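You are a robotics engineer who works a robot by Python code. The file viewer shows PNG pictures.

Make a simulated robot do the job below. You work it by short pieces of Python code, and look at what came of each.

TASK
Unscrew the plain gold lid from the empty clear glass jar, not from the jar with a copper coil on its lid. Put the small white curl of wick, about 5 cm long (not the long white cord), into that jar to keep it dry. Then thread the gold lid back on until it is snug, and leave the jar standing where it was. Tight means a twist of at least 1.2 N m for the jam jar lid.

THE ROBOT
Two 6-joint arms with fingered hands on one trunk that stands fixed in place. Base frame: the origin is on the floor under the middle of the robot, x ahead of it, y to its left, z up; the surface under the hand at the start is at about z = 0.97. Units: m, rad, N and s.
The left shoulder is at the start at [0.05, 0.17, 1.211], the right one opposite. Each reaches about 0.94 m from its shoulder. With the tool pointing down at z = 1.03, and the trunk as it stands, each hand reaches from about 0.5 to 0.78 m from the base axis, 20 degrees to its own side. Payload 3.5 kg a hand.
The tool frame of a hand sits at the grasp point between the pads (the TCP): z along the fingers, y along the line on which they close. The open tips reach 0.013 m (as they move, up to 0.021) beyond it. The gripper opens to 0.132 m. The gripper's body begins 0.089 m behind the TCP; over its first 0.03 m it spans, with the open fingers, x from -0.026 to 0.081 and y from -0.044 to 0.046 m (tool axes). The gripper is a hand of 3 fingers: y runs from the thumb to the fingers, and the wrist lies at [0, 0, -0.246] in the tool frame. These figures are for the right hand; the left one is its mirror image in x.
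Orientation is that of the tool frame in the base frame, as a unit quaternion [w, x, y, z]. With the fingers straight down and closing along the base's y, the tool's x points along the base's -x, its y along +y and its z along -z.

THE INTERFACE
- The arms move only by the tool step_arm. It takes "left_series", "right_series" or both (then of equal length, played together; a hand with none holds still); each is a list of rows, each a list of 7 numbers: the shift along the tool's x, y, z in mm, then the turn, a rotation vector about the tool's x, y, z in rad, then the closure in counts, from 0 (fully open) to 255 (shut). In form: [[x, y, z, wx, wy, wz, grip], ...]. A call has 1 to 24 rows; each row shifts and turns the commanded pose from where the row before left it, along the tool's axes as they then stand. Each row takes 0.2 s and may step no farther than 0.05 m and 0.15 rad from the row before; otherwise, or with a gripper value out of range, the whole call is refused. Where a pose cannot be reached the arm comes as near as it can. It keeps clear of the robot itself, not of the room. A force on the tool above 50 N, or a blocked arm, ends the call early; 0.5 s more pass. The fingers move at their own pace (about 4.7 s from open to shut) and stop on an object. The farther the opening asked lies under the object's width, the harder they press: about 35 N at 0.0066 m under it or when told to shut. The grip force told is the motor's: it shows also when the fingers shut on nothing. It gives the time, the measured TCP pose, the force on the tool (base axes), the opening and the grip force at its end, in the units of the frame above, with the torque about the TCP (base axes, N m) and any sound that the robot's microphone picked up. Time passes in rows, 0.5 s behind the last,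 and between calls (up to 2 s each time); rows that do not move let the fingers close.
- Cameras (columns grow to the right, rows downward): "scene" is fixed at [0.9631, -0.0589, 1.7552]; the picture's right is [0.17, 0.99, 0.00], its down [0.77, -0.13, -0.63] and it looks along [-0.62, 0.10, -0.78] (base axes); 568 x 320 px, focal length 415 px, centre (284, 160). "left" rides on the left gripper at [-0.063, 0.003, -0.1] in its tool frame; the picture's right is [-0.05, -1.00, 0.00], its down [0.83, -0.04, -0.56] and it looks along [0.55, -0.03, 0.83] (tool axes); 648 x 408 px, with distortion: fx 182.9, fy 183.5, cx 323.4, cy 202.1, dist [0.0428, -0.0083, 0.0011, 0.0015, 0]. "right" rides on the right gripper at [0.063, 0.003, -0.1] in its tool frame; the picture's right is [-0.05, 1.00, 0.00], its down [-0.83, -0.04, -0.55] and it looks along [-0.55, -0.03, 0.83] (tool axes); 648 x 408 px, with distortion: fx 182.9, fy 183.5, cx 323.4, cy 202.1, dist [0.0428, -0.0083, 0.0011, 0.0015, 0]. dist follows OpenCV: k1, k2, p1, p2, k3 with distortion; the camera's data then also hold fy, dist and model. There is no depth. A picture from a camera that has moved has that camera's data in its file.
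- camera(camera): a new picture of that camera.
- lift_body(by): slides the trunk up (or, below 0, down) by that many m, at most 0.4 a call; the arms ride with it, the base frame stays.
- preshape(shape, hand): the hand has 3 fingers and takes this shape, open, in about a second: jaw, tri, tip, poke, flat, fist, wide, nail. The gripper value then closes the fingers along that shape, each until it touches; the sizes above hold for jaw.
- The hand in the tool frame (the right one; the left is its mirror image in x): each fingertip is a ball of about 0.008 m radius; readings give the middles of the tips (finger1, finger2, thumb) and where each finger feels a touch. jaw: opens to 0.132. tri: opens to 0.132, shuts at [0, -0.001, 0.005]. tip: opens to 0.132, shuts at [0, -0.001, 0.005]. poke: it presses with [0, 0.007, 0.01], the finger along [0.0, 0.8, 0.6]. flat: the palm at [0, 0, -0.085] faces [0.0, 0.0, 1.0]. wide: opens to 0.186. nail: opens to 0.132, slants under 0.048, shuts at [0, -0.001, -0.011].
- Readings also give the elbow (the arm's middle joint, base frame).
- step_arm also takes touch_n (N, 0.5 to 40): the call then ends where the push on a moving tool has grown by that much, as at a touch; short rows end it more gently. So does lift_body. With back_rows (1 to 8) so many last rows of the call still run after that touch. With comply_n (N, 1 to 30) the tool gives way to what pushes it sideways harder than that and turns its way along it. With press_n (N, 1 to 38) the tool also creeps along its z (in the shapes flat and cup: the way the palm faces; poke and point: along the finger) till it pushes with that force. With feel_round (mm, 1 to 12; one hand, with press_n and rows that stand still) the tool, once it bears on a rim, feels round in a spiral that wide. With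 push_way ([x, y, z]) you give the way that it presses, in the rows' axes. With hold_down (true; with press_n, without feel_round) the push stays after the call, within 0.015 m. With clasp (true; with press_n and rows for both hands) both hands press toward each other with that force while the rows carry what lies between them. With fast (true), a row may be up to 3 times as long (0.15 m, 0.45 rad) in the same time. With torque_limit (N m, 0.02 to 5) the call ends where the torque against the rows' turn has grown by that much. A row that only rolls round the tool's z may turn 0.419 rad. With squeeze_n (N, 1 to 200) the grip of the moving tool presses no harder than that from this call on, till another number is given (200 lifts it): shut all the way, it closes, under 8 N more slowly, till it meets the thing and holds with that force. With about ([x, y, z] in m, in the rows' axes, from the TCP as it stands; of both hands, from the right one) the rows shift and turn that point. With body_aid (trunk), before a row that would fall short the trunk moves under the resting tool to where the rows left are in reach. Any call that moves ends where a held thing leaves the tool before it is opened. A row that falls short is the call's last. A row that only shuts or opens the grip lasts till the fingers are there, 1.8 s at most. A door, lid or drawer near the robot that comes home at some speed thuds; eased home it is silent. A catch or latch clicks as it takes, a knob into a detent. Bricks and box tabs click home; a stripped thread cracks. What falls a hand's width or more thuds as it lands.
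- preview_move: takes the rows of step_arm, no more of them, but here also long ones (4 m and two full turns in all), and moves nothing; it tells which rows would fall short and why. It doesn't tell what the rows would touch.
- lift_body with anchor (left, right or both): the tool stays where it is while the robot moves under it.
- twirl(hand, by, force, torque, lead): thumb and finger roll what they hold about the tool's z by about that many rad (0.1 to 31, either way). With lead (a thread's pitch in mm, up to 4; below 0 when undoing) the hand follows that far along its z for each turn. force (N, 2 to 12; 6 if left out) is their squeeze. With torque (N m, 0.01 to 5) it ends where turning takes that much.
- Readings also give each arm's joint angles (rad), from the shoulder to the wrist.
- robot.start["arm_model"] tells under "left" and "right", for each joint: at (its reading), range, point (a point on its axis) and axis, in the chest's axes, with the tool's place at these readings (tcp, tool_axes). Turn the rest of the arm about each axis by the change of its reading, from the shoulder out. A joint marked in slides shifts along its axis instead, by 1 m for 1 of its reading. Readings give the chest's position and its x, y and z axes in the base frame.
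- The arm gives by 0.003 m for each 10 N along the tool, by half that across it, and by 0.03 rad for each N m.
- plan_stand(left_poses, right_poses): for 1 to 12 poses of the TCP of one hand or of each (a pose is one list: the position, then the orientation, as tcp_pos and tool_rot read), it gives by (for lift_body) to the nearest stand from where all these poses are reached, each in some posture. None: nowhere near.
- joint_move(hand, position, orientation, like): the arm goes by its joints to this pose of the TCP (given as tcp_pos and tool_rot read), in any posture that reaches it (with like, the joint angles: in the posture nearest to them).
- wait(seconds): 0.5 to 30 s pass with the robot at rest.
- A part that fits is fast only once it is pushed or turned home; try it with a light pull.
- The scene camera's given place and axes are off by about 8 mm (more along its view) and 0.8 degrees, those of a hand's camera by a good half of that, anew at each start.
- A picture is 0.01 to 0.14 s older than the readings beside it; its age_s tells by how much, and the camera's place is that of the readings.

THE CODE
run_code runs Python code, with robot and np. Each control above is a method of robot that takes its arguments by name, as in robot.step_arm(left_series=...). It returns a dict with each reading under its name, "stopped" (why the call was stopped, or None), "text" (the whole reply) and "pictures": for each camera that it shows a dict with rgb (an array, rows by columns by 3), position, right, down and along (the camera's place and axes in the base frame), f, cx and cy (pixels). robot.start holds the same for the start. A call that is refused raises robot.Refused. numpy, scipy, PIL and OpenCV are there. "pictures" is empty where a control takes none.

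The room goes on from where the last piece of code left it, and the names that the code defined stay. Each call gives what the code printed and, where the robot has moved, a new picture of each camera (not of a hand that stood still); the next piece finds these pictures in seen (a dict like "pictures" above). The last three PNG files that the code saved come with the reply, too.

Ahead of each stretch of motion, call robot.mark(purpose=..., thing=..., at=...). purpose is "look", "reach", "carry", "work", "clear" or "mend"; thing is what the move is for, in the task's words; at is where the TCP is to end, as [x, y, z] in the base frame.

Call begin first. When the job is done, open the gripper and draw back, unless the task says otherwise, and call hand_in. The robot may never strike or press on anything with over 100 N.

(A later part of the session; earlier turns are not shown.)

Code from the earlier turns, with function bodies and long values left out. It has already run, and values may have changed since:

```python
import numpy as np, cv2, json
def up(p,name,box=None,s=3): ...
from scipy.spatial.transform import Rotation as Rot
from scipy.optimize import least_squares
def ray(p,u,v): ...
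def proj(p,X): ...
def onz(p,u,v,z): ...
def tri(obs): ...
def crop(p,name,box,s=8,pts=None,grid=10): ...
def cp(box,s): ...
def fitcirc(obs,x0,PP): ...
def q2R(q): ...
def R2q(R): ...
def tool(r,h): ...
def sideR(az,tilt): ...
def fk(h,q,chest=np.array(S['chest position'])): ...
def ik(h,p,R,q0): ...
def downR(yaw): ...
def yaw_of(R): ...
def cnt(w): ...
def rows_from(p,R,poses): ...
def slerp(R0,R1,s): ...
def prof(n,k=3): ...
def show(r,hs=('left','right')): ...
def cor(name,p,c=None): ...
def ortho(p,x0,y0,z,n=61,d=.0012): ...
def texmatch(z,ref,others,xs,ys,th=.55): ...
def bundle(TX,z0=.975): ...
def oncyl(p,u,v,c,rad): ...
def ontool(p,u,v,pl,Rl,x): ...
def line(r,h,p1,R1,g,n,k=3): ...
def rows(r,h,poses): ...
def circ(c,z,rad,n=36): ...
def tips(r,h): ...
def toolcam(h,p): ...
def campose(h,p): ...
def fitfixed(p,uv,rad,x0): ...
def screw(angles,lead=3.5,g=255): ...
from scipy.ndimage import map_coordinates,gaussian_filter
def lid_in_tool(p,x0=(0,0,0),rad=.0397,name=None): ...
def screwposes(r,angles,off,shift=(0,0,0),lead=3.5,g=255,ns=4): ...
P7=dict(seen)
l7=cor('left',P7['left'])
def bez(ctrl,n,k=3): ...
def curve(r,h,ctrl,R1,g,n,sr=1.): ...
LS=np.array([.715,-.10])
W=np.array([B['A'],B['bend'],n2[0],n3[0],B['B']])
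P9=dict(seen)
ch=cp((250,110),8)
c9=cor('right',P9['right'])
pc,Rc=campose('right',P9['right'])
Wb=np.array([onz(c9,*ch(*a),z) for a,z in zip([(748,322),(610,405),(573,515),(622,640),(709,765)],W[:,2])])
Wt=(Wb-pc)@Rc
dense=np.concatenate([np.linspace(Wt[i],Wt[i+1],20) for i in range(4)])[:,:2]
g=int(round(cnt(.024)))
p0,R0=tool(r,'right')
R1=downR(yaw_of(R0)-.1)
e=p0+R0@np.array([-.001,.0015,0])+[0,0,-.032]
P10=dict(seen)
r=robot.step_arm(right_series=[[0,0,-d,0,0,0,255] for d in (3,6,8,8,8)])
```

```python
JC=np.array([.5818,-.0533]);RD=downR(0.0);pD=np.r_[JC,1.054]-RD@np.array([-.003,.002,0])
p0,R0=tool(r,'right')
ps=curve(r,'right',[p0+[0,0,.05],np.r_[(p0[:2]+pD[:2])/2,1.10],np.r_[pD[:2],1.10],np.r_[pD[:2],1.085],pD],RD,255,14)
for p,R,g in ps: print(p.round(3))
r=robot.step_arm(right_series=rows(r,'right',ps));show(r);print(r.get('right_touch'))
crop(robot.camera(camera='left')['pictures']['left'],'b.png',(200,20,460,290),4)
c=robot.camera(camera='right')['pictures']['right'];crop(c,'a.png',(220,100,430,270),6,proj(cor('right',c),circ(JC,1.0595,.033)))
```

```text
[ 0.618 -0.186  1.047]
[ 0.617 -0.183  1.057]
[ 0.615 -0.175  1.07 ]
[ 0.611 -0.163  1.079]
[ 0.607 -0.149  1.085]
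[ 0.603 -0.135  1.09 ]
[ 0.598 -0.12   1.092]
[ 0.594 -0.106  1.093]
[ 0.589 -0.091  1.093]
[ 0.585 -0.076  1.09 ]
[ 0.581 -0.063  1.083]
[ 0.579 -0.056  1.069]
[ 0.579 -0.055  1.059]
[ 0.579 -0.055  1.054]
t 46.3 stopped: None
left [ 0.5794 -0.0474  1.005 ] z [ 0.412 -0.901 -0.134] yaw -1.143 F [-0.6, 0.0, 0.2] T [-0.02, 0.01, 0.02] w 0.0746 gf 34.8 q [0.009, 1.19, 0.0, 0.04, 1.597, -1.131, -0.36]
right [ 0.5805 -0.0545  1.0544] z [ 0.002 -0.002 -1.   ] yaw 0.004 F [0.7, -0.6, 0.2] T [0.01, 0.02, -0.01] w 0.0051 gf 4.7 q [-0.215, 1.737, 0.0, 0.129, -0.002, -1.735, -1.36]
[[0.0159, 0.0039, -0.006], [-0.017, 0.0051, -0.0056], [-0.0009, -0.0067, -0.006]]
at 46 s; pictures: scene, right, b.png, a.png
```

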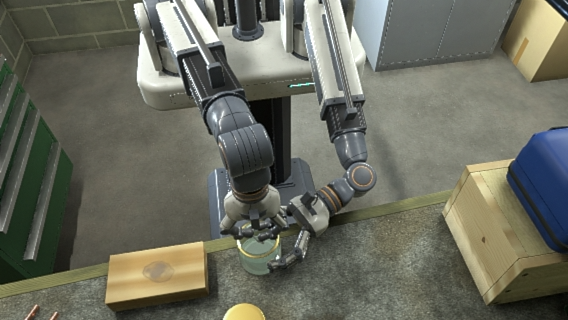

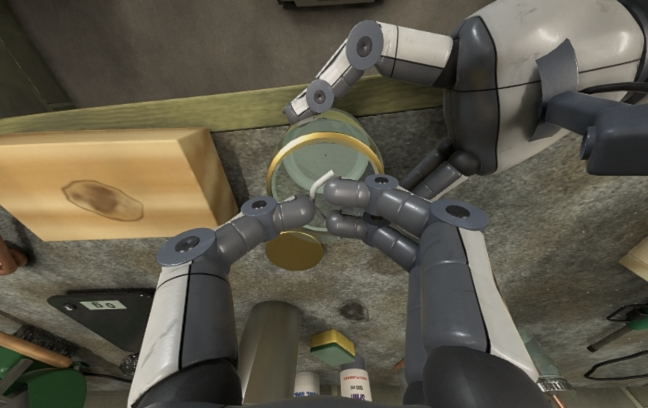

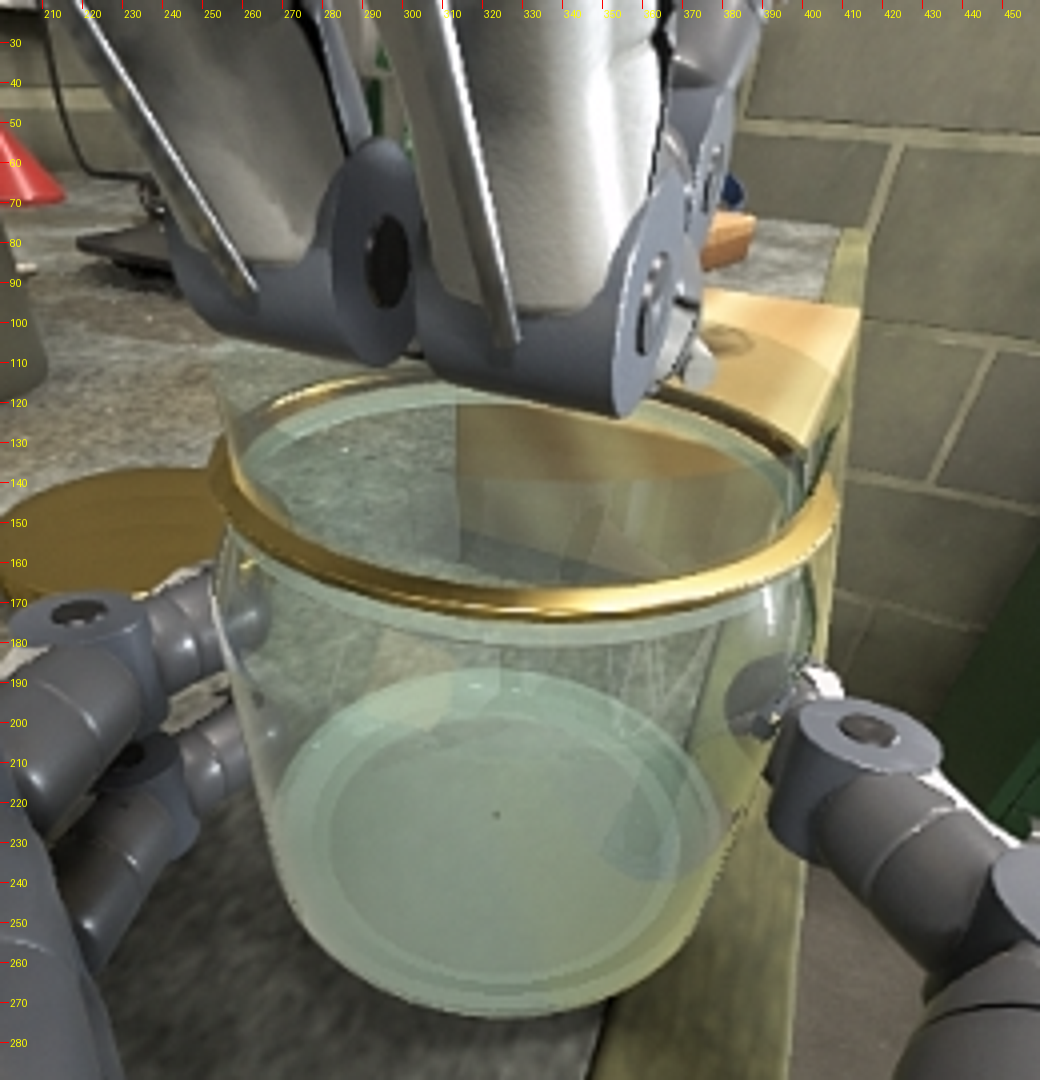

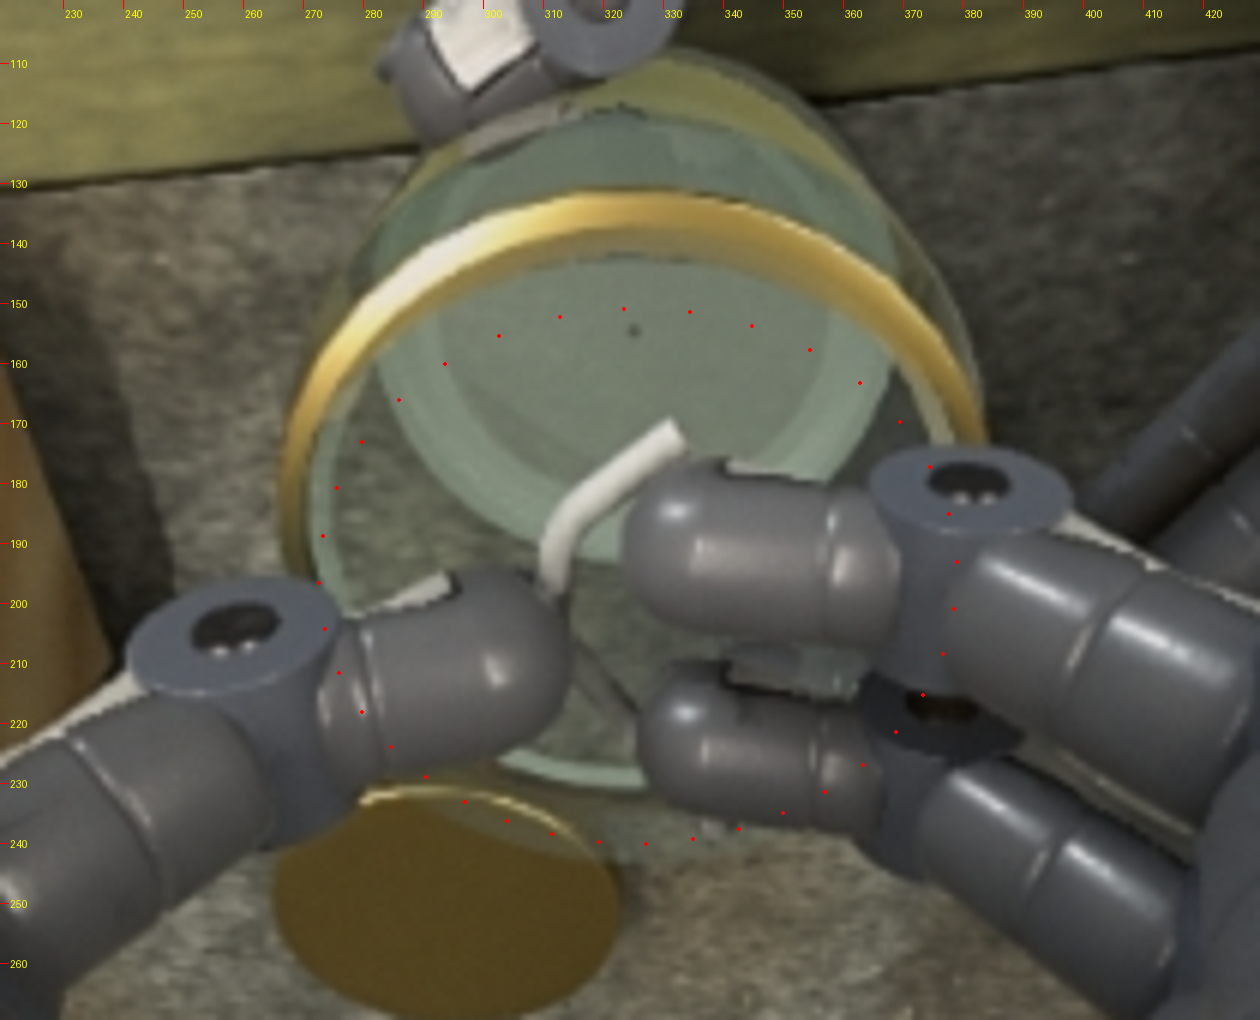

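```python
P11=dict(seen);c11=cor('right',P11['right']);ci=cp((220,100),6)
rg=fitfixed(c11,[ci(*a) for a in [(277,520),(305,380),(400,260),(520,205),(640,189),(780,213),(900,290),(975,400)]],.0395,[*JC,1.047]);print(rg,onz(c11,*ci(633,330),.9749))
eA=onz(c11,*ci(677,430),1.059);eB=onz(c11,*ci(722,830),1.066);mid=(eA+eB)/2
print(eA,eB,np.linalg.norm(eA[:2]-rg[0][:2]),np.linalg.norm(eB[:2]-rg[0][:2]))
d=rg[0][0]-mid[0];print(d)
if abs(d)<.005:
    g=int(cnt(.02))
    r=robot.step_arm(right_series=[[-d*1000,0,1,0,0,0,255],[0,0,0,0,0,0,255],[0,0,0,0,0,0,g],[0,0,0,0,0,0,g],[0,0,0,0,0,0,g]]);print(r['text'])
    crop(robot.camera(camera='left')['pictures']['left'],'b.png',(200,20,460,290),4)
```

```text
(array([ 0.58063403, -0.05358364,  1.04883683]), np.float64(0.0001057201861414123)) [ 0.58093413 -0.05322458  0.9749    ]
[ 0.56070798 -0.04879046  1.059     ] [ 0.60629365 -0.04460033  1.066     ] 0.02049443811047443 0.02718668411987141
-0.002866784533929412
time: 48.2
left_tcp_pos: [0.5794, -0.0474, 1.005]
left_tool_rot: [0.554, 0.408, 0.633, -0.355]
left_contact_force: [0.3, 0.3, 0.5]
left_mean force: [-0.12, 0.02, -0.11]
left_wrist_torque: [-0.01, -0.01, 0.0]
left_gripper_width: 0.0746
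left_gripper_force: 35.0
left_shape: jaw
left_fingertips: [[-0.0122, 0.0465, 0.0046], [0.0125, 0.0453, 0.0052], [-0.0005, -0.0463, 0.0038]]
left_touch: [[-0.0127, 0.0413, 0.0063], [0.0114, 0.0408, 0.0053], [-0.0006, -0.0421, 0.0048]]
left_joint angles: [0.009, 1.19, 0.0, 0.04, 1.597, -1.131, -0.36]
left_elbow: [0.3849, 0.1727, 1.0784]
right_tcp_pos: [0.5782, -0.0539, 1.0533]
right_tool_rot: [0.001, -0.001, 1.0, -0.001]
right_contact_force: [0.5, -0.1, 0.5]
right_mean force: [-0.02, 0.04, -0.05]
right_wrist_torque: [0.01, 0.0, 0.01]
right_gripper_width: 0.0193
right_gripper_force: 0.2
right_shape: nail
right_fingertips: [[0.0113, 0.0178, -0.0108], [-0.0123, 0.0179, -0.0113], [0.0005, -0.0193, -0.0122]]
right_joint angles: [-0.216, 1.735, 0.0, 0.127, -0.002, -1.733, -1.356]
right_elbow: [0.4819, -0.0768, 1.283]
right joints allow a turn about the tool's z of: [4.363, -1.571]
trunk travel left (down, up): [-0.696, 0.014]
chest position: [0.0023, 0.0004, 1.2099]
chest axes: [[1.0, 0.0, -0.0009], [0.0, 1.0, -0.0001], [0.0009, 0.0001, 1.0]]
at 48 s; pictures: scene, right, b.png
```

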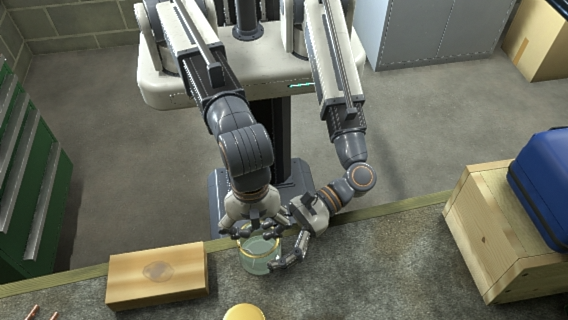

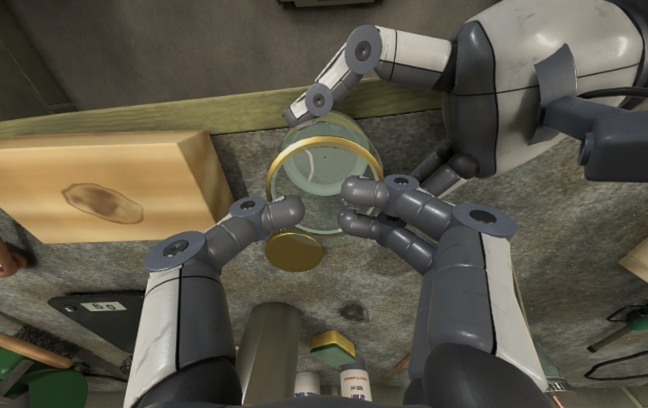

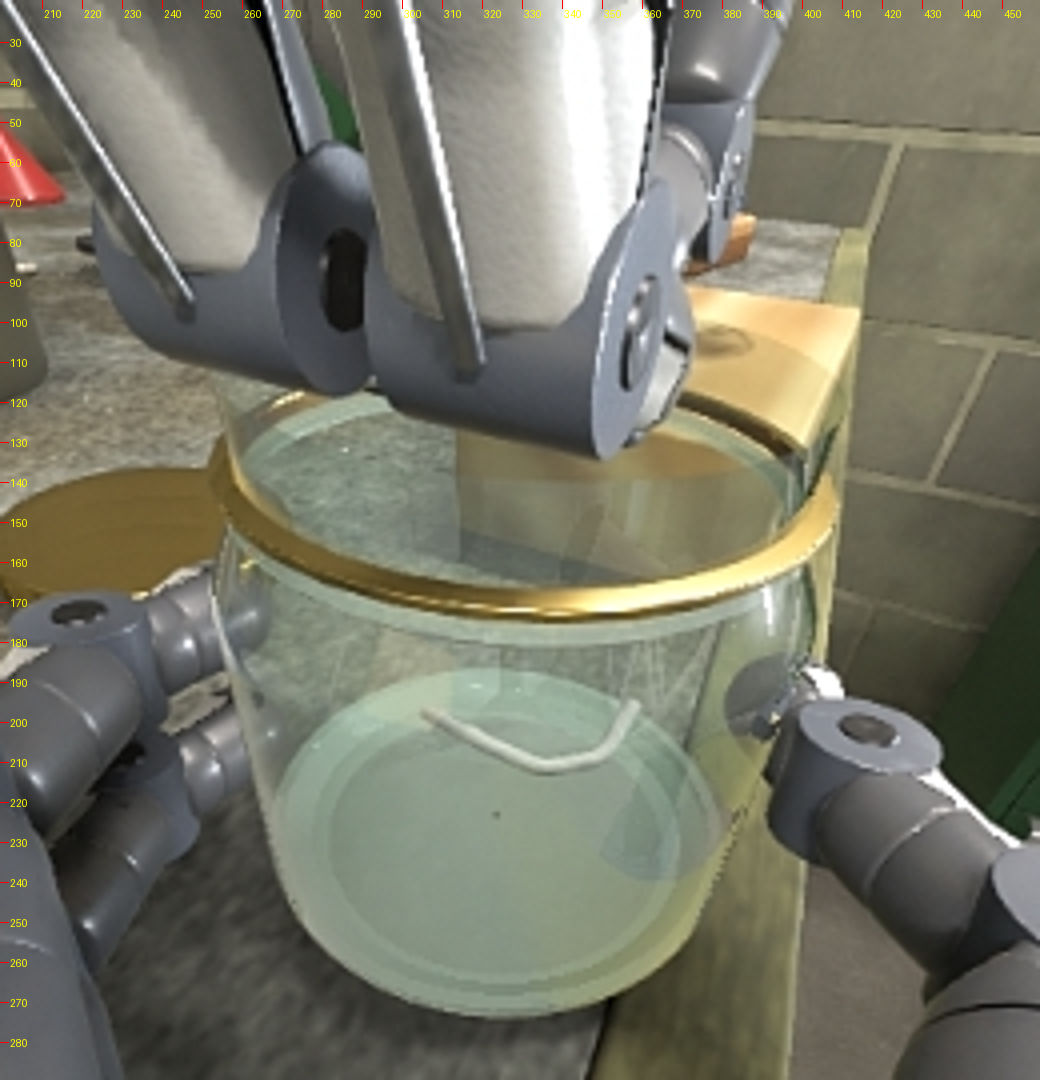

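```python
def fit_lid(p,cam,x0,rad=.0397,fixz=False,name=None,box=None):
    x=np.array(x0,float);rgb=p['rgb'].astype(float)
    im=gaussian_filter((rgb[...,0]-rgb[...,2])/(rgb.sum(2)+10),.6)
    for span in (.012,.004):
        uv=[];dirc=x[:2]-cam['position'][:2];dirc/=np.linalg.norm(dirc)
        for a in np.linspace(0,2*np.pi,72,endpoint=False):
            if np.array([np.cos(a),np.sin(a)])@dirc<-.25: continue
            rr=np.linspace(rad-span,rad+span,57)
            q=proj(cam,np.stack([x[0]+rr*np.cos(a),x[1]+rr*np.sin(a),np.full(57,x[2])],1))
            g=np.gradient(map_coordinates(im,[q[:,1],q[:,0]],order=3));uv.append(q[g.argmin()])
        s=least_squares(lambda x:[np.linalg.norm(onz(cam,u,v,x[2])[:2]-x[:2])-rad for u,v in uv]+[(x[2]-x0[2])*(.1 if fixz else 0)]*60,x,loss='cauchy',f_scale=.0005);x=s.x
    if name: crop(p,name,box,5,proj(cam,circ(x,x[2],rad)))
    return x,np.median(np.abs(s.fun))
a=fit_lid(P9['right'],cor('right',P9['right']),[*LS,.983],fixz=True);b=fit_lid(P10['right'],cor('right',P10['right']),[*LS,.983],fixz=True);print(a,b)
LC=(a[0]+b[0])[:2]/2
assert np.linalg.norm(LC-LS)<.01
RS=downR(1.0);e=np.r_[LC,1.03]
p0,R0=tool(r,'right')
ps=curve(r,'right',[p0+[0,0,.07],np.r_[p0[:2],1.13],np.r_[e[:2],1.14],np.r_[e[:2],1.09],e],RS,0,16)
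ps=[(p,R,cnt(.02) if i<2 else 0) for i,(p,R,g) in enumerate(ps)]
for p,R,g in ps: print(p.round(3))
robot.mark(purpose='reach',thing='gold lid',at=[float(LC[0]),float(LC[1]),.985])
r=robot.step_arm(right_series=rows(r,'right',ps),squeeze_n=200);show(r,['right'])
r=robot.preshape(shape='jaw',hand='right');show(r)
```

```text
(array([ 0.71417473, -0.09889973,  0.98282991]), np.float64(1.700916167173272e-05)) (array([ 0.71327841, -0.09971292,  0.98276759]), np.float64(2.324108644773393e-05))
[ 0.578 -0.054  1.059]
[ 0.578 -0.054  1.071]
[ 0.58  -0.055  1.089]
[ 0.588 -0.057  1.105]
[ 0.601 -0.062  1.115]
[ 0.618 -0.067  1.12 ]
[ 0.634 -0.073  1.121]
[ 0.651 -0.078  1.12 ]
[ 0.668 -0.084  1.115]
[ 0.683 -0.089  1.108]
[ 0.696 -0.093  1.097]
[ 0.706 -0.097  1.082]
[ 0.711 -0.099  1.066]
[ 0.713 -0.099  1.048]
[ 0.714 -0.099  1.036]
[ 0.714 -0.099  1.03 ]
t 51.8 stopped: None
right [ 0.7132 -0.0989  1.0292] z [-0.003 -0.004 -1.   ] yaw 0.999 F [1.0, 0.4, 0.9] T [0.02, 0.02, 0.01] w 0.1303 gf 0.0 q [-0.106, 1.669, 0.0, 0.25, -0.002, -1.67, -2.463]
t 52.7 stopped: None
left [ 0.5795 -0.0474  1.0049] z [ 0.412 -0.901 -0.134] yaw -1.143 F [-0.4, 0.1, -0.3] T [0.01, -0.02, -0.01] w 0.0746 gf 34.9 q [0.009, 1.19, 0.0, 0.04, 1.597, -1.131, -0.36]
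right [ 0.7132 -0.0989  1.0293] z [-0.003 -0.004 -1.   ] yaw 0.996 F [0.4, 0.4, 0.6] T [0.02, 0.01, -0.03] w 0.1303 gf 0.0 q [-0.106, 1.669, 0.0, 0.25, -0.002, -1.67, -2.461]
at 53 s; pictures: scene, right
```

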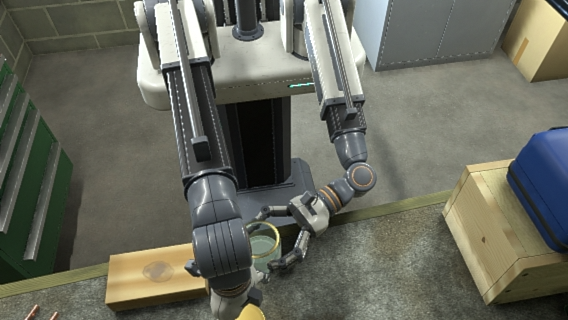

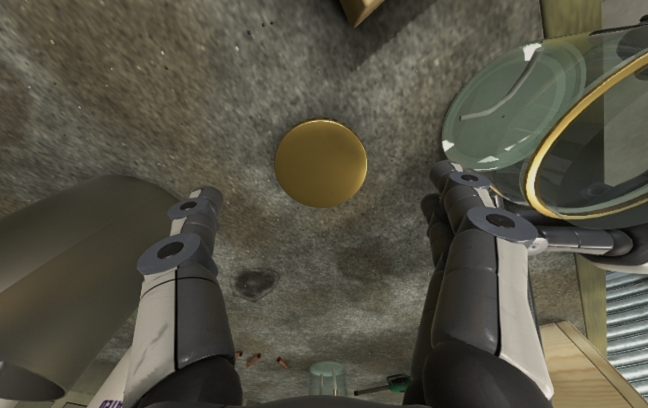

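```python
P12=dict(seen)
x,e_=fit_lid(P12['right'],toolcam('right',P12['right']),[0,0,.0465],fixz=True,name='a.png',box=(250,100,400,230));print(x,e_)
assert np.linalg.norm(x[:2])<.005
p0,R0=tool(r,'right');g=int(cnt(.094))
e=p0+R0@np.array([x[0]-.0002,x[1]+.0005,0]);e[2]=.991
r=robot.step_arm(right_series=rows(r,'right',line(r,'right',e,downR(1.0),g,8)));show(r,['right'])
r=robot.step_arm(right_series=[[0,0,1.5,0,0,0,g]]*8,touch_n=2.5);show(r,['right']);print(r.get('right_touch'))
c=robot.camera(camera='right')['pictures']['right'];x,e_=fit_lid(c,toolcam('right',c),[0,0,.001],fixz=True);print(x,e_)
if r['stopped'] and r['right_tcp_pos'][2]<.988 and np.linalg.norm(x[:2])<.0025:
    r=robot.step_arm(right_series=[[0,0,0,0,0,0,255]]*4,squeeze_n=200);print(r['text'])
```

```text
[-0.00011925 -0.00188713  0.04531846] 0.00011815362428295728
t 54.7 stopped: None
right [ 0.7153 -0.0995  0.9911] z [-0.001  0.002 -1.   ] yaw 0.999 F [-0.3, 0.1, 0.7] T [-0.02, 0.0, 0.0] w 0.0926 gf 0.0 q [-0.105, 1.613, 0.0, 0.248, 0.002, -1.611, -2.468]
t 56.6 stopped: stopped in row 7 (right hand): the force on the tool changed by as much as was asked; the commanded pose now lies on the row's line, as far along as the tool got
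right [ 0.7157 -0.1001  0.9828] z [-0.001  0.002 -1.   ] yaw 0.999 F [-0.4, 0.5, 0.3] T [-0.02, -0.01, 0.03] w 0.0931 gf 0.1 q [-0.105, 1.602, 0.0, 0.248, 0.002, -1.602, -2.468]
None
[1.28167359e-03 9.62208958e-05 6.74541306e-04] 3.2545869430237834e-05
time: 58.8
left_tcp_pos: [0.5795, -0.0475, 1.0049]
left_tool_rot: [0.553, 0.408, 0.634, -0.355]
left_contact_force: [0.5, 0.0, 0.2]
left_mean force: [-0.1, -0.07, 0.1]
left_wrist_torque: [0.01, -0.03, -0.01]
left_gripper_width: 0.0746
left_gripper_force: 34.8
left_shape: jaw
left_fingertips: [[-0.0122, 0.0465, 0.0046], [0.0125, 0.0453, 0.0052], [-0.0005, -0.0463, 0.0038]]
left_touch: [[-0.0123, 0.0414, 0.0051], [0.0109, 0.0412, 0.0051], [0.0, -0.0416, 0.0037]]
left_joint angles: [0.009, 1.19, 0.0, 0.04, 1.597, -1.131, -0.36]
left_elbow: [0.3849, 0.1727, 1.0784]
right_tcp_pos: [0.7144, -0.1004, 0.9842]
right_tool_rot: [0.001, -0.479, 0.878, 0.0]
right_contact_force: [0.2, -0.5, 1.6]
right_mean force: [0.13, -0.26, 0.62]
right_wrist_torque: [-0.02, -0.04, 0.01]
right_gripper_width: 0.07
right_gripper_force: 34.6
right_shape: jaw
right_fingertips: [[0.0121, 0.0419, 0.0049], [-0.0122, 0.0424, 0.0046], [0.0, -0.0455, 0.0044]]
right_touch: [[0.0106, 0.0373, 0.0048], [-0.0111, 0.0367, 0.0051], [0.0002, -0.0412, 0.0057]]
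right_joint angles: [-0.105, 1.604, 0.0, 0.248, 0.0, -1.6, -2.466]
right_elbow: [0.6151, -0.1117, 1.2317]
right joints allow a turn about the tool's z of: [5.411, -0.524]
trunk travel left (down, up): [-0.696, 0.014]
chest position: [0.0024, 0.0003, 1.2099]
chest axes: [[1.0, 0.0, -0.001], [0.0, 1.0, 0.0], [0.001, 0.0, 1.0]]
at 59 s; pictures: scene, right, a.png
```

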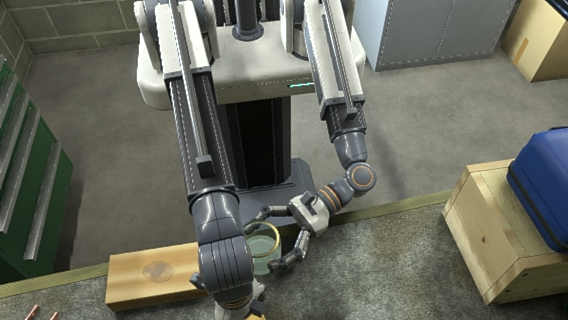

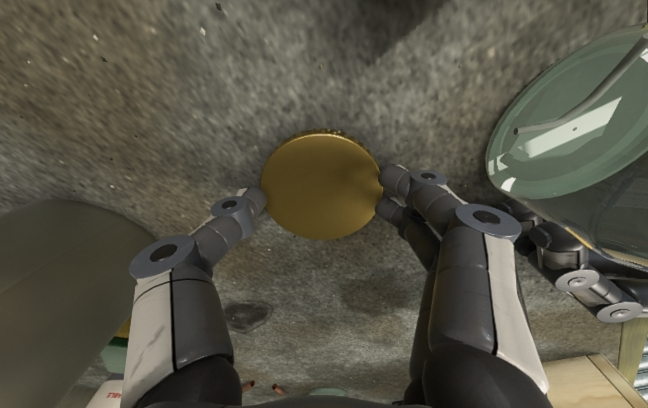

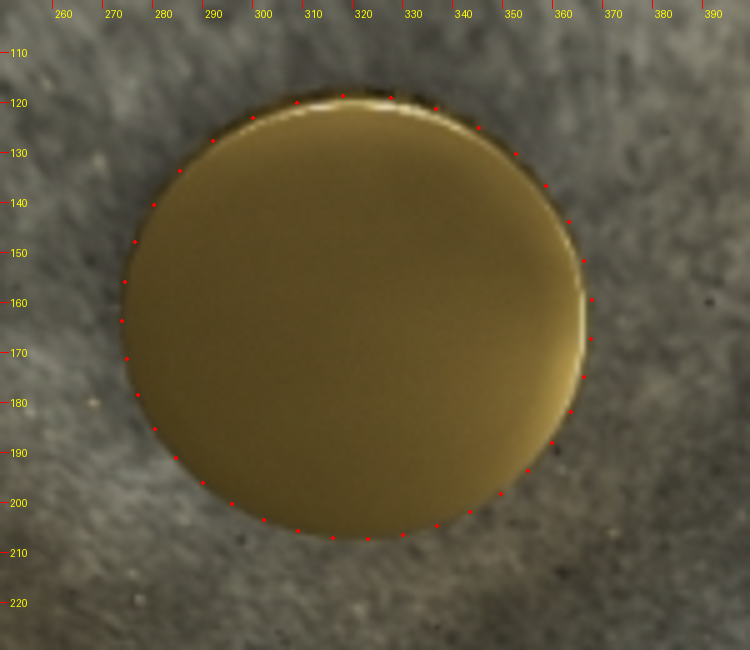

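```python
P13=dict(seen)
JC=np.array([.581,-.0535]);RJ=downR(1.58);e=np.r_[JC,1.081]-RJ@np.array([.0005,-.0005,0])
p0,R0=tool(r,'right')
ps=curve(r,'right',[np.r_[p0[:2],1.10],np.r_[p0[:2],1.13],np.r_[e[:2]+[.01,0],1.125],e],RJ,255,14)
for p,R,g in ps: print(p.round(3),round(min(np.linalg.norm((p+R@np.array(t))[:2]-JC) for t in r['right_fingertips']),3))
Rr=rows(r,'right',ps);t=robot.preview_move(right_series=Rr)['text'];print(t)
if t.startswith('every row'):
    robot.mark(purpose='carry',thing='gold lid, onto the jar',at=[float(JC[0]),float(JC[1]),1.066])
    r=robot.step_arm(right_series=Rr);show(r);print(r.get('right_touch'),r['right_fingertips'])
```

```text
[ 0.714 -0.1    0.991] 0.098
[ 0.714 -0.1    1.005] 0.098
[ 0.714 -0.1    1.027] 0.098
[ 0.712 -0.1    1.048] 0.097
[ 0.709 -0.098  1.068] 0.094
[ 0.701 -0.095  1.088] 0.085
[ 0.687 -0.09   1.103] 0.07
[ 0.669 -0.083  1.111] 0.05
[ 0.649 -0.076  1.114] 0.029
[ 0.629 -0.069  1.112] 0.008
[ 0.61  -0.062  1.107] 0.014
[ 0.592 -0.056  1.098] 0.033
[ 0.583 -0.053  1.088] 0.042
[ 0.58  -0.053  1.081] 0.044
every row is in reach
right fingertips at the last pose, as now bent (base frame): [[0.539, -0.066, 1.077], [0.538, -0.042, 1.077], [0.626, -0.053, 1.078]]
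t 62.0 stopped: None
left [ 0.5794 -0.0474  1.0049] z [ 0.41  -0.902 -0.136] yaw -1.145 F [1.2, 0.3, 0.0] T [0.0, 0.0, -0.02] w 0.0746 gf 34.9 q [0.009, 1.19, 0.0, 0.04, 1.597, -1.131, -0.36]
right [ 0.583  -0.054   1.0805] z [ 0.001 -0.001 -1.   ] yaw 1.584 F [-0.2, -0.9, -0.7] T [0.0, 0.02, 0.02] w 0.07 gf 35.2 q [-0.216, 1.785, 0.0, 0.136, -0.002, -1.784, -2.939]
[[0.0115, 0.0367, 0.0038], [-0.0108, 0.0378, 0.0053], [-0.001, -0.0412, 0.0051]] [[0.0121, 0.0419, 0.0049], [-0.0122, 0.0424, 0.0046], [0.0, -0.0455, 0.0044]]
at 62 s; pictures: scene, right
```

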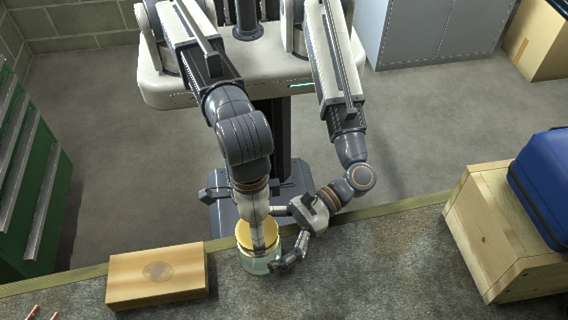

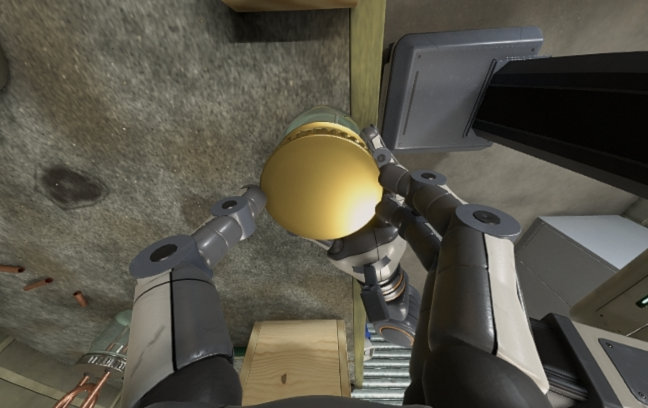

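```python
P14=dict(seen);P14['left']=robot.camera(camera='left')['pictures']['left']
print(lid_in_tool(P14['right'],(0,0,.002),name='c.png'),campose('right',P14['right'])[0],campose('right',P7['right'])[0])
l14=cor('left',P14['left'])
X=np.r_[circ(JC,1.0785,.0397),circ(JC,1.068,.04),circ(JC,1.048,.0395)]
crop(P14['left'],'a.png',(200,10,470,200),5,proj(l14,X))
X=np.r_[circ(JC,1.0835,.0397),circ(JC,1.073,.04),circ(JC,1.048,.0395)]
crop(P7['left'],'b.png',(200,10,470,200),5,proj(l7,X))
```

```text
(array([-0.00038358, -0.00076832,  0.00280836]), np.float64(0.00018506192640177846)) [ 0.58134455 -0.05295781  1.08090678] [ 0.58195067 -0.04566306  1.08018259]
at 62 s; pictures: c.png, a.png, b.png
```

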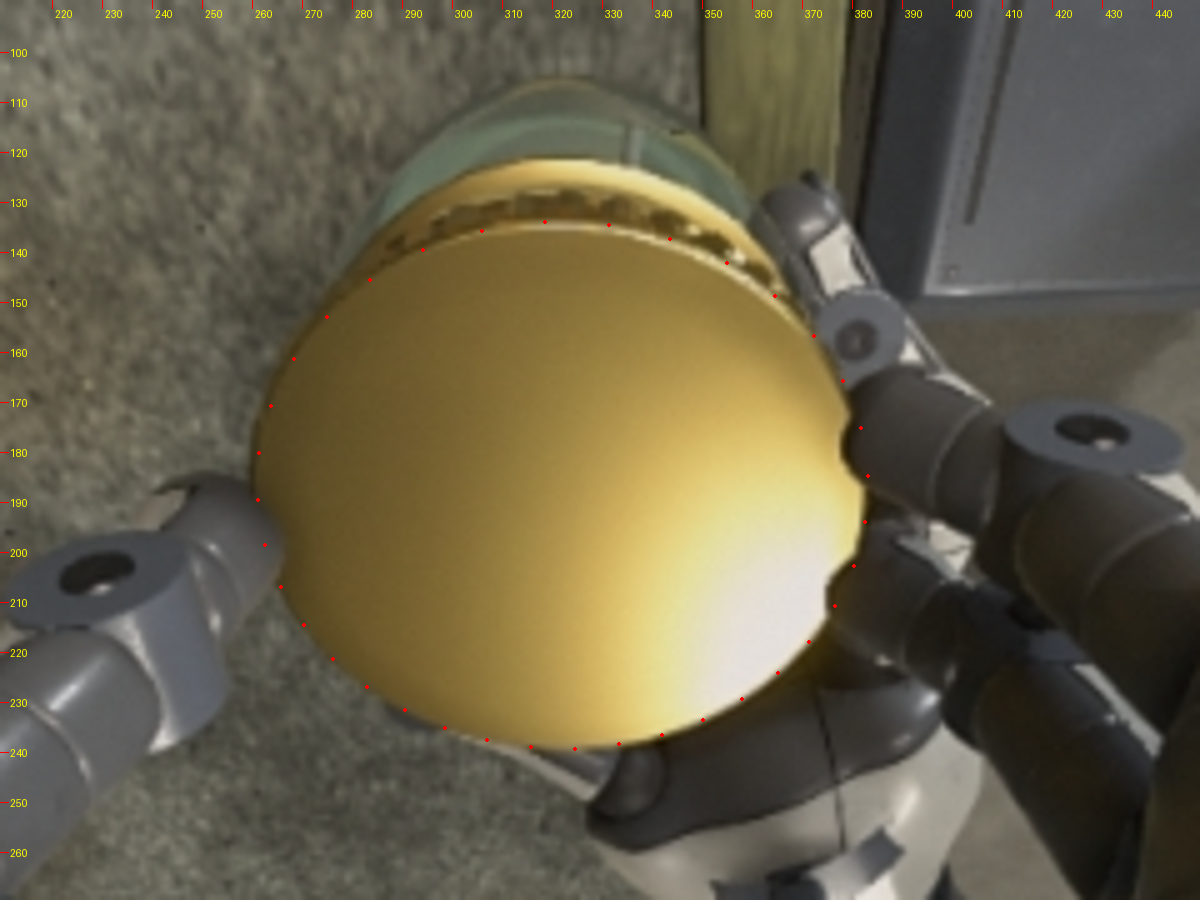

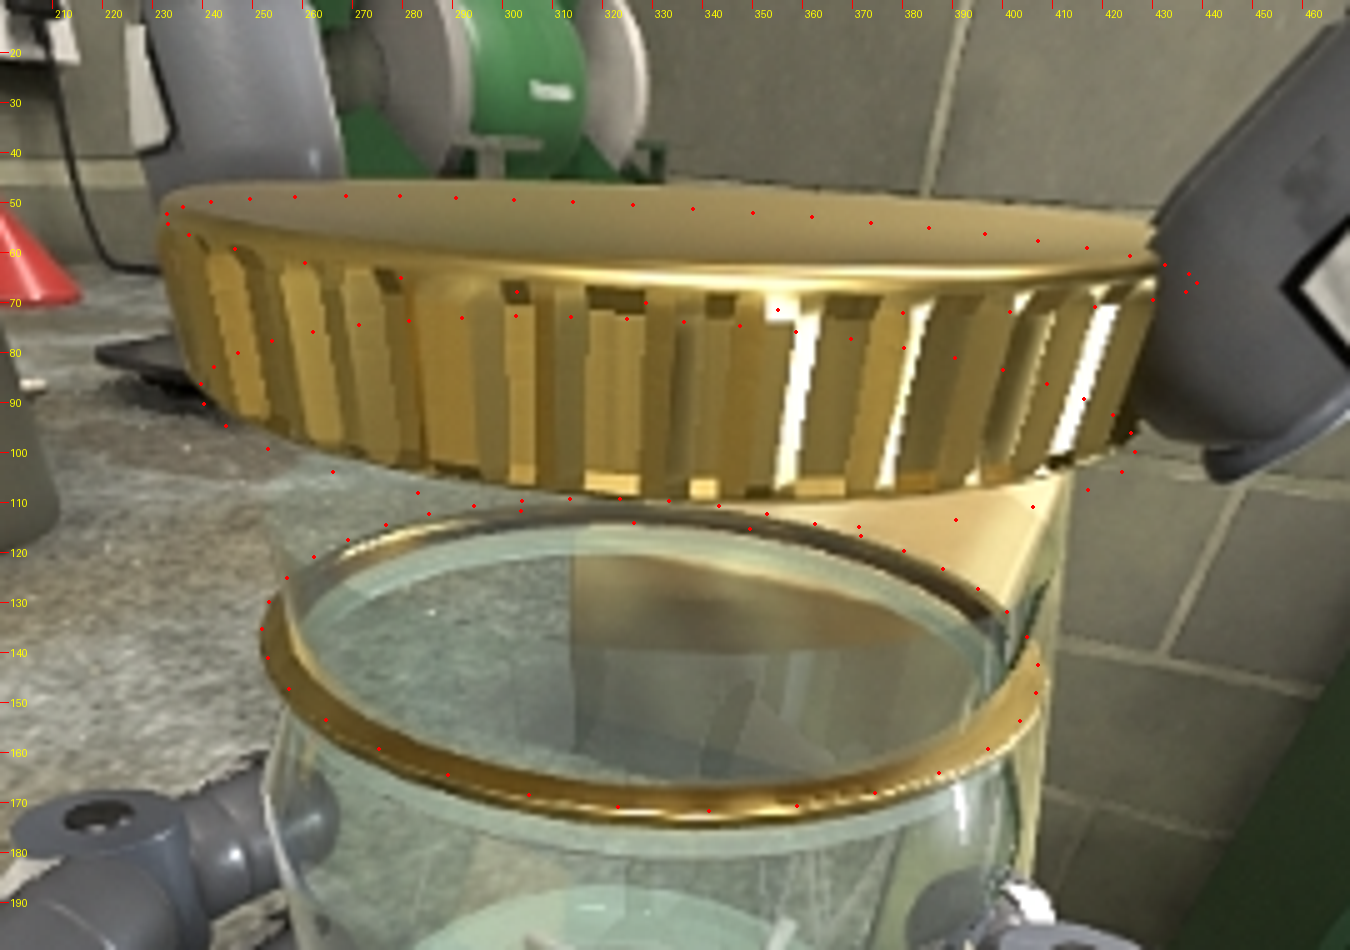

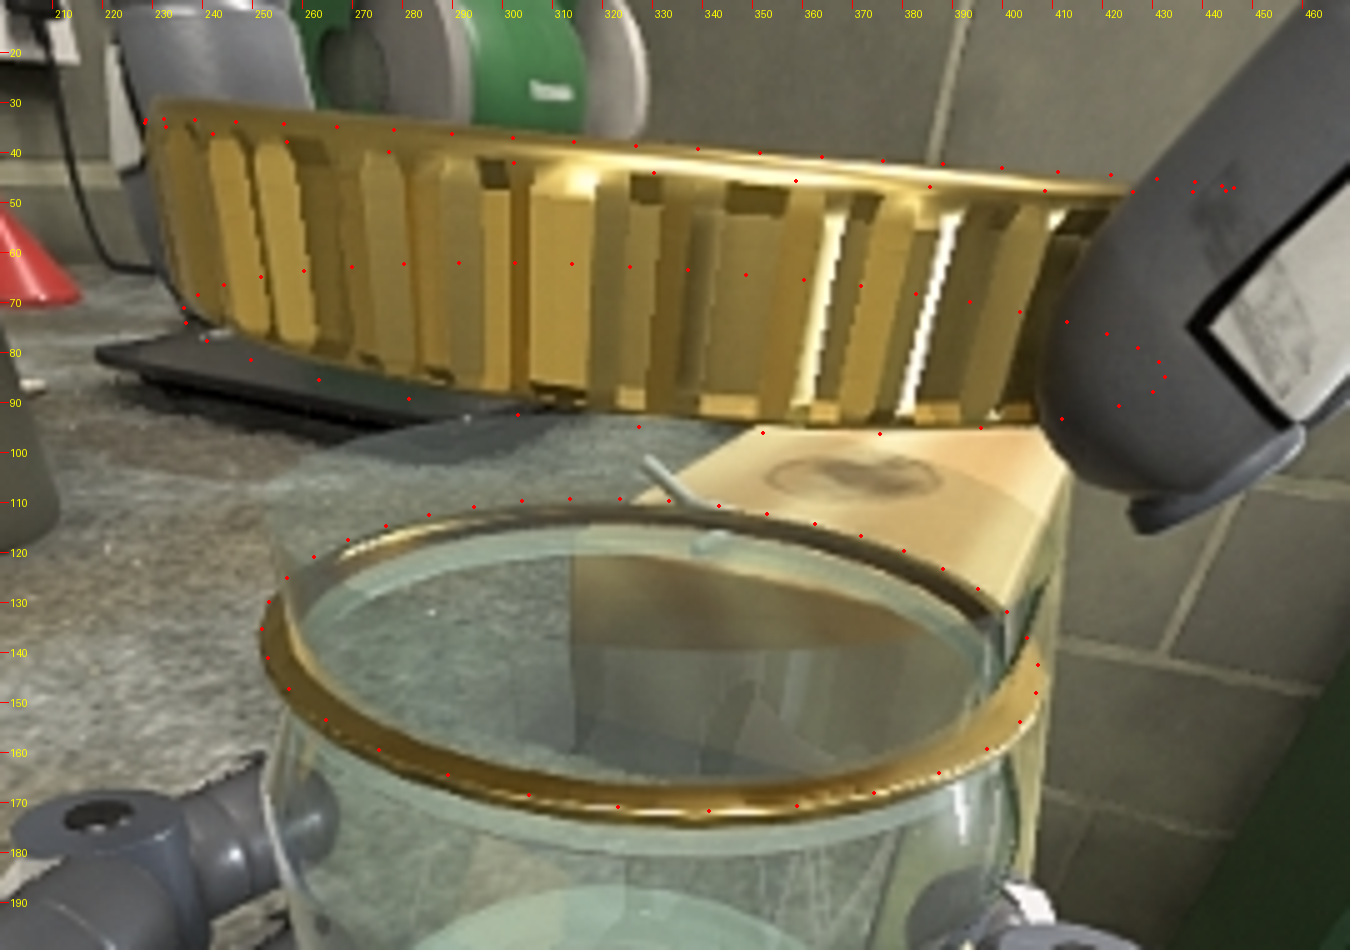

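```python
cj=cp((200,10),5)
def fittilt(cam,top,bot,c0):
    def f(x):
        R=Rot.from_rotvec([x[3],x[4],0]).as_matrix();res=[]
        for uv,dz,rad in ((top,0,.0392),(bot,-.0112,.040)):
            q=proj(cam,circ([0,0],dz,rad,3000)@R.T+x[:3])
            for a in uv:
                d=q-np.array(cj(*a));i=np.argmin((d**2).sum(1));t=q[(i+1)%3000]-q[i-1];t/=np.linalg.norm(t);res.append(d[i,0]*t[1]-d[i,1]*t[0])
        return np.r_[res,(x[:2]-c0[:2])/.003]
    s=least_squares(f,[*c0,0,0],x_scale=[.001]*3+[.02]*2,diff_step=None);return s.x.round(4),np.abs(s.fun).mean()
print(fittilt(l14,[(175,190),(260,181),(400,179),(600,181),(800,187),(1000,198),(1130,210)],[(215,411),(310,451),(440,479),(620,495),(800,499),(950,488),(1060,468),(1120,445)],np.r_[.5818,-.053,1.08]))
print(fittilt(l7,[(170,98),(400,114),(700,143),(950,168),(1120,185)],[(205,334),(310,364),(440,388),(620,412),(800,424),(950,428),(1030,424)],np.r_[.5818,-.053,1.084]))
```

```text
(array([ 0.5815, -0.0534,  1.0806, -0.0088,  0.0227]), np.float64(0.10858070738746628))
(array([ 0.5828, -0.0544,  1.0841,  0.0137, -0.0183]), np.float64(0.4929196638739314))
at 62 s; pictures: none, as the robot has not moved
```

```python
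p0,R0=tool(r,'right');R1=Rot.from_rotvec([.007,-.021,0]).as_matrix()@R0
ps=[(p0+[0,0,-d],slerp(R0,R1,min(1,d/.007)),255) for d in (.002,.005,.008,.010,.012,.0135,.015,.016,.017,.018,.019,.020,.021)]
r=robot.step_arm(right_series=rows(r,'right',ps),touch_n=3);show(r);print(r.get('right_touch'))
c=robot.camera(camera='left')['pictures']['left']
crop(c,'a.png',(200,30,470,220),5,proj(cor('left',c),np.r_[circ(JC,1.064,.0392),circ(JC,1.053,.04)]))
```

```text
t 64.9 stopped: stopped in row 12 (right hand): the force on the tool changed by as much as was asked; the commanded pose now lies on the row's line, as far along as the tool got
left [ 0.5794 -0.0473  1.005 ] z [ 0.412 -0.901 -0.136] yaw -1.142 F [0.1, 0.9, -0.9] T [-0.09, 0.16, 0.03] w 0.0746 gf 34.6 q [0.01, 1.19, 0.0, 0.04, 1.597, -1.131, -0.356]
right [ 0.5817 -0.0531  1.0656] z [ 0.028  0.006 -1.   ] yaw 1.582 F [1.0, -0.2, 5.7] T [-0.01, -0.46, -0.01] w 0.0684 gf 35.1 q [-0.216, 1.759, 0.0, 0.126, 0.0, -1.73, -2.937]
[[0.0106, 0.0364, 0.0054], [-0.0102, 0.037, 0.005], [0.0, -0.0407, 0.0071]]
at 65 s; pictures: scene, right, a.png
```

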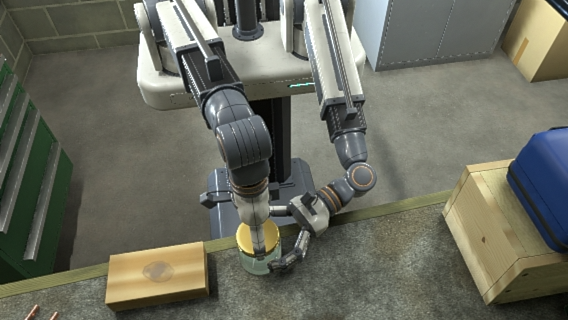

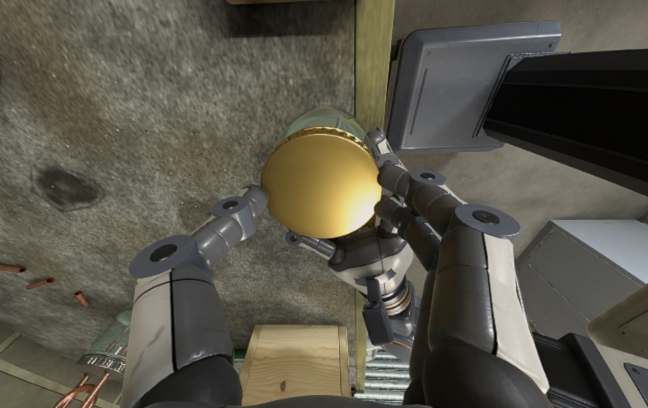

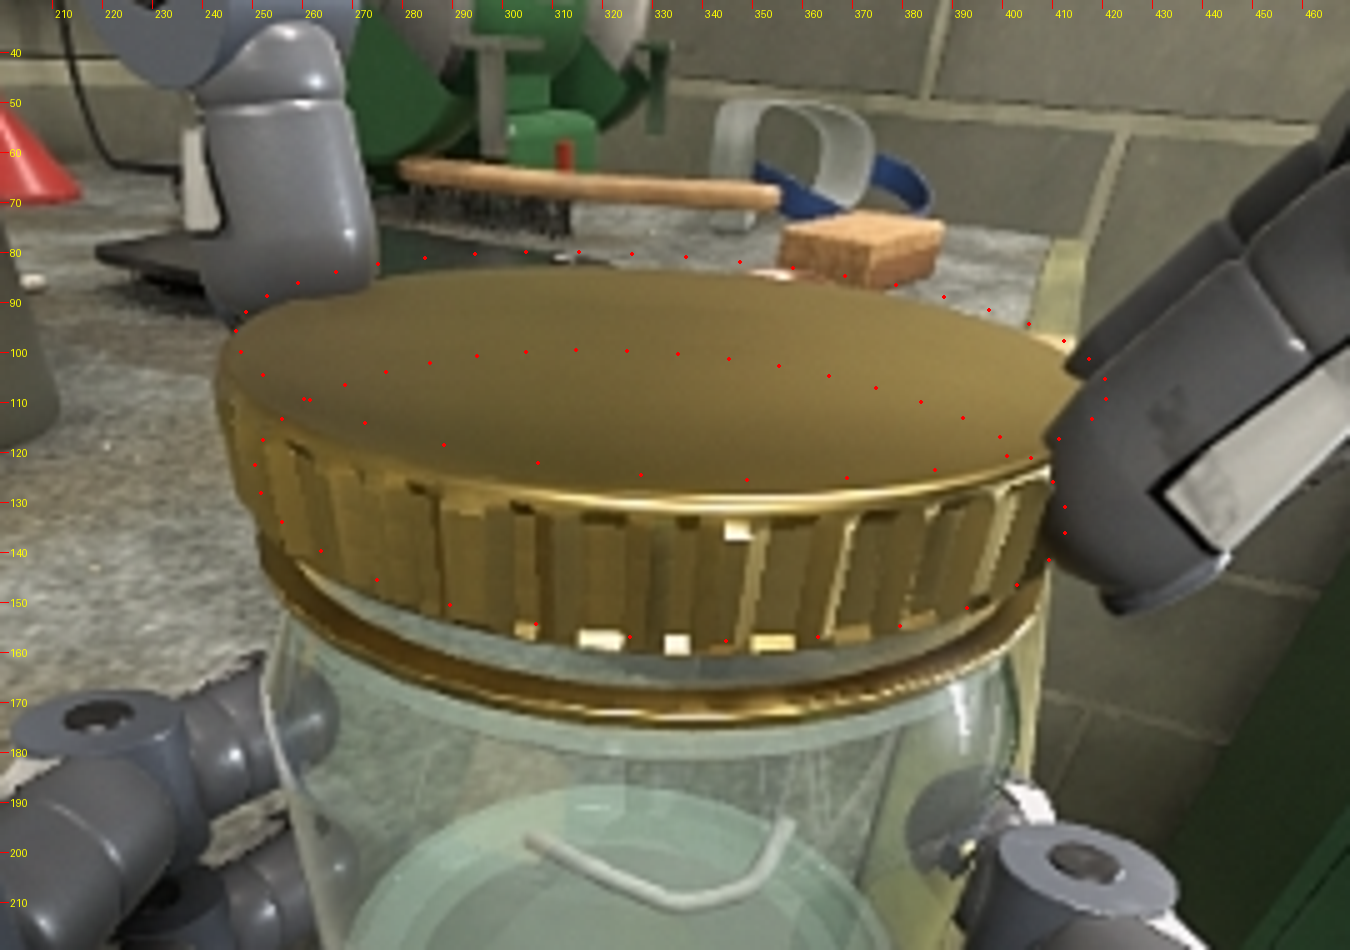

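```python
P15=dict(seen)
print(lid_in_tool(P15['right'],(0,0,.003)),campose('right',P15['right'])[0])
p0,R0=tool(r,'right');R1=downR(1.582);g=int(cnt(.088))
e=np.r_[p0[0]-.0005,p0[1]+.0025,1.0614]
ps=[(p0+[0,0,.0005],R0,g),(p0+[0,0,.0005],R0,g)]+[(p0+(e-p0)*s,slerp(R0,R1,s),g) for s in (.5,1)]
robot.mark(purpose='reach',thing='full grip on the gold lid',at=[float(a) for a in e])
r=robot.step_arm(right_series=rows(r,'right',ps));show(r)
c=robot.camera(camera='right')['pictures']['right'];print(lid_in_tool(c,(.002,0,0),name='b.png'),campose('right',c))
c=robot.camera(camera='left')['pictures']['left']
crop(c,'a.png',(200,30,470,220),5,proj(cor('left',c),np.r_[circ(JC,1.064,.0392),circ(JC,1.053,.04)]))
```

```text
(array([-0.00034081, -0.00098517,  0.00399259]), np.float64(0.0004249947231275038)) [ 0.5806114  -0.05164342  1.06583094]
t 67.1 stopped: None
left [ 0.5792 -0.0473  1.0048] z [ 0.411 -0.902 -0.135] yaw -1.143 F [0.0, -0.2, -0.9] T [-0.03, 0.0, -0.04] w 0.0746 gf 34.9 q [0.01, 1.19, 0.0, 0.04, 1.597, -1.133, -0.361]
right [ 0.5798 -0.0493  1.0599] z [-0.009  0.003 -1.   ] yaw 1.585 F [-0.6, 0.5, 0.4] T [-0.06, 0.04, -0.02] w 0.0902 gf 0.1 q [-0.222, 1.747, 0.0, 0.133, 0.003, -1.752, -2.932]
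(array([ 0.00267443, -0.00224618, -0.00158334]), np.float64(0.00019115011955493644)) (array([ 0.58020144, -0.04938897,  1.05936439]), array([[ 0.01113029, -0.99991376, -0.00697092],
       [-0.99993387, -0.01115016,  0.00281744],
       [-0.00289493,  0.0069391 , -0.99997173]]))
at 67 s; pictures: scene, right, b.png, a.png
```

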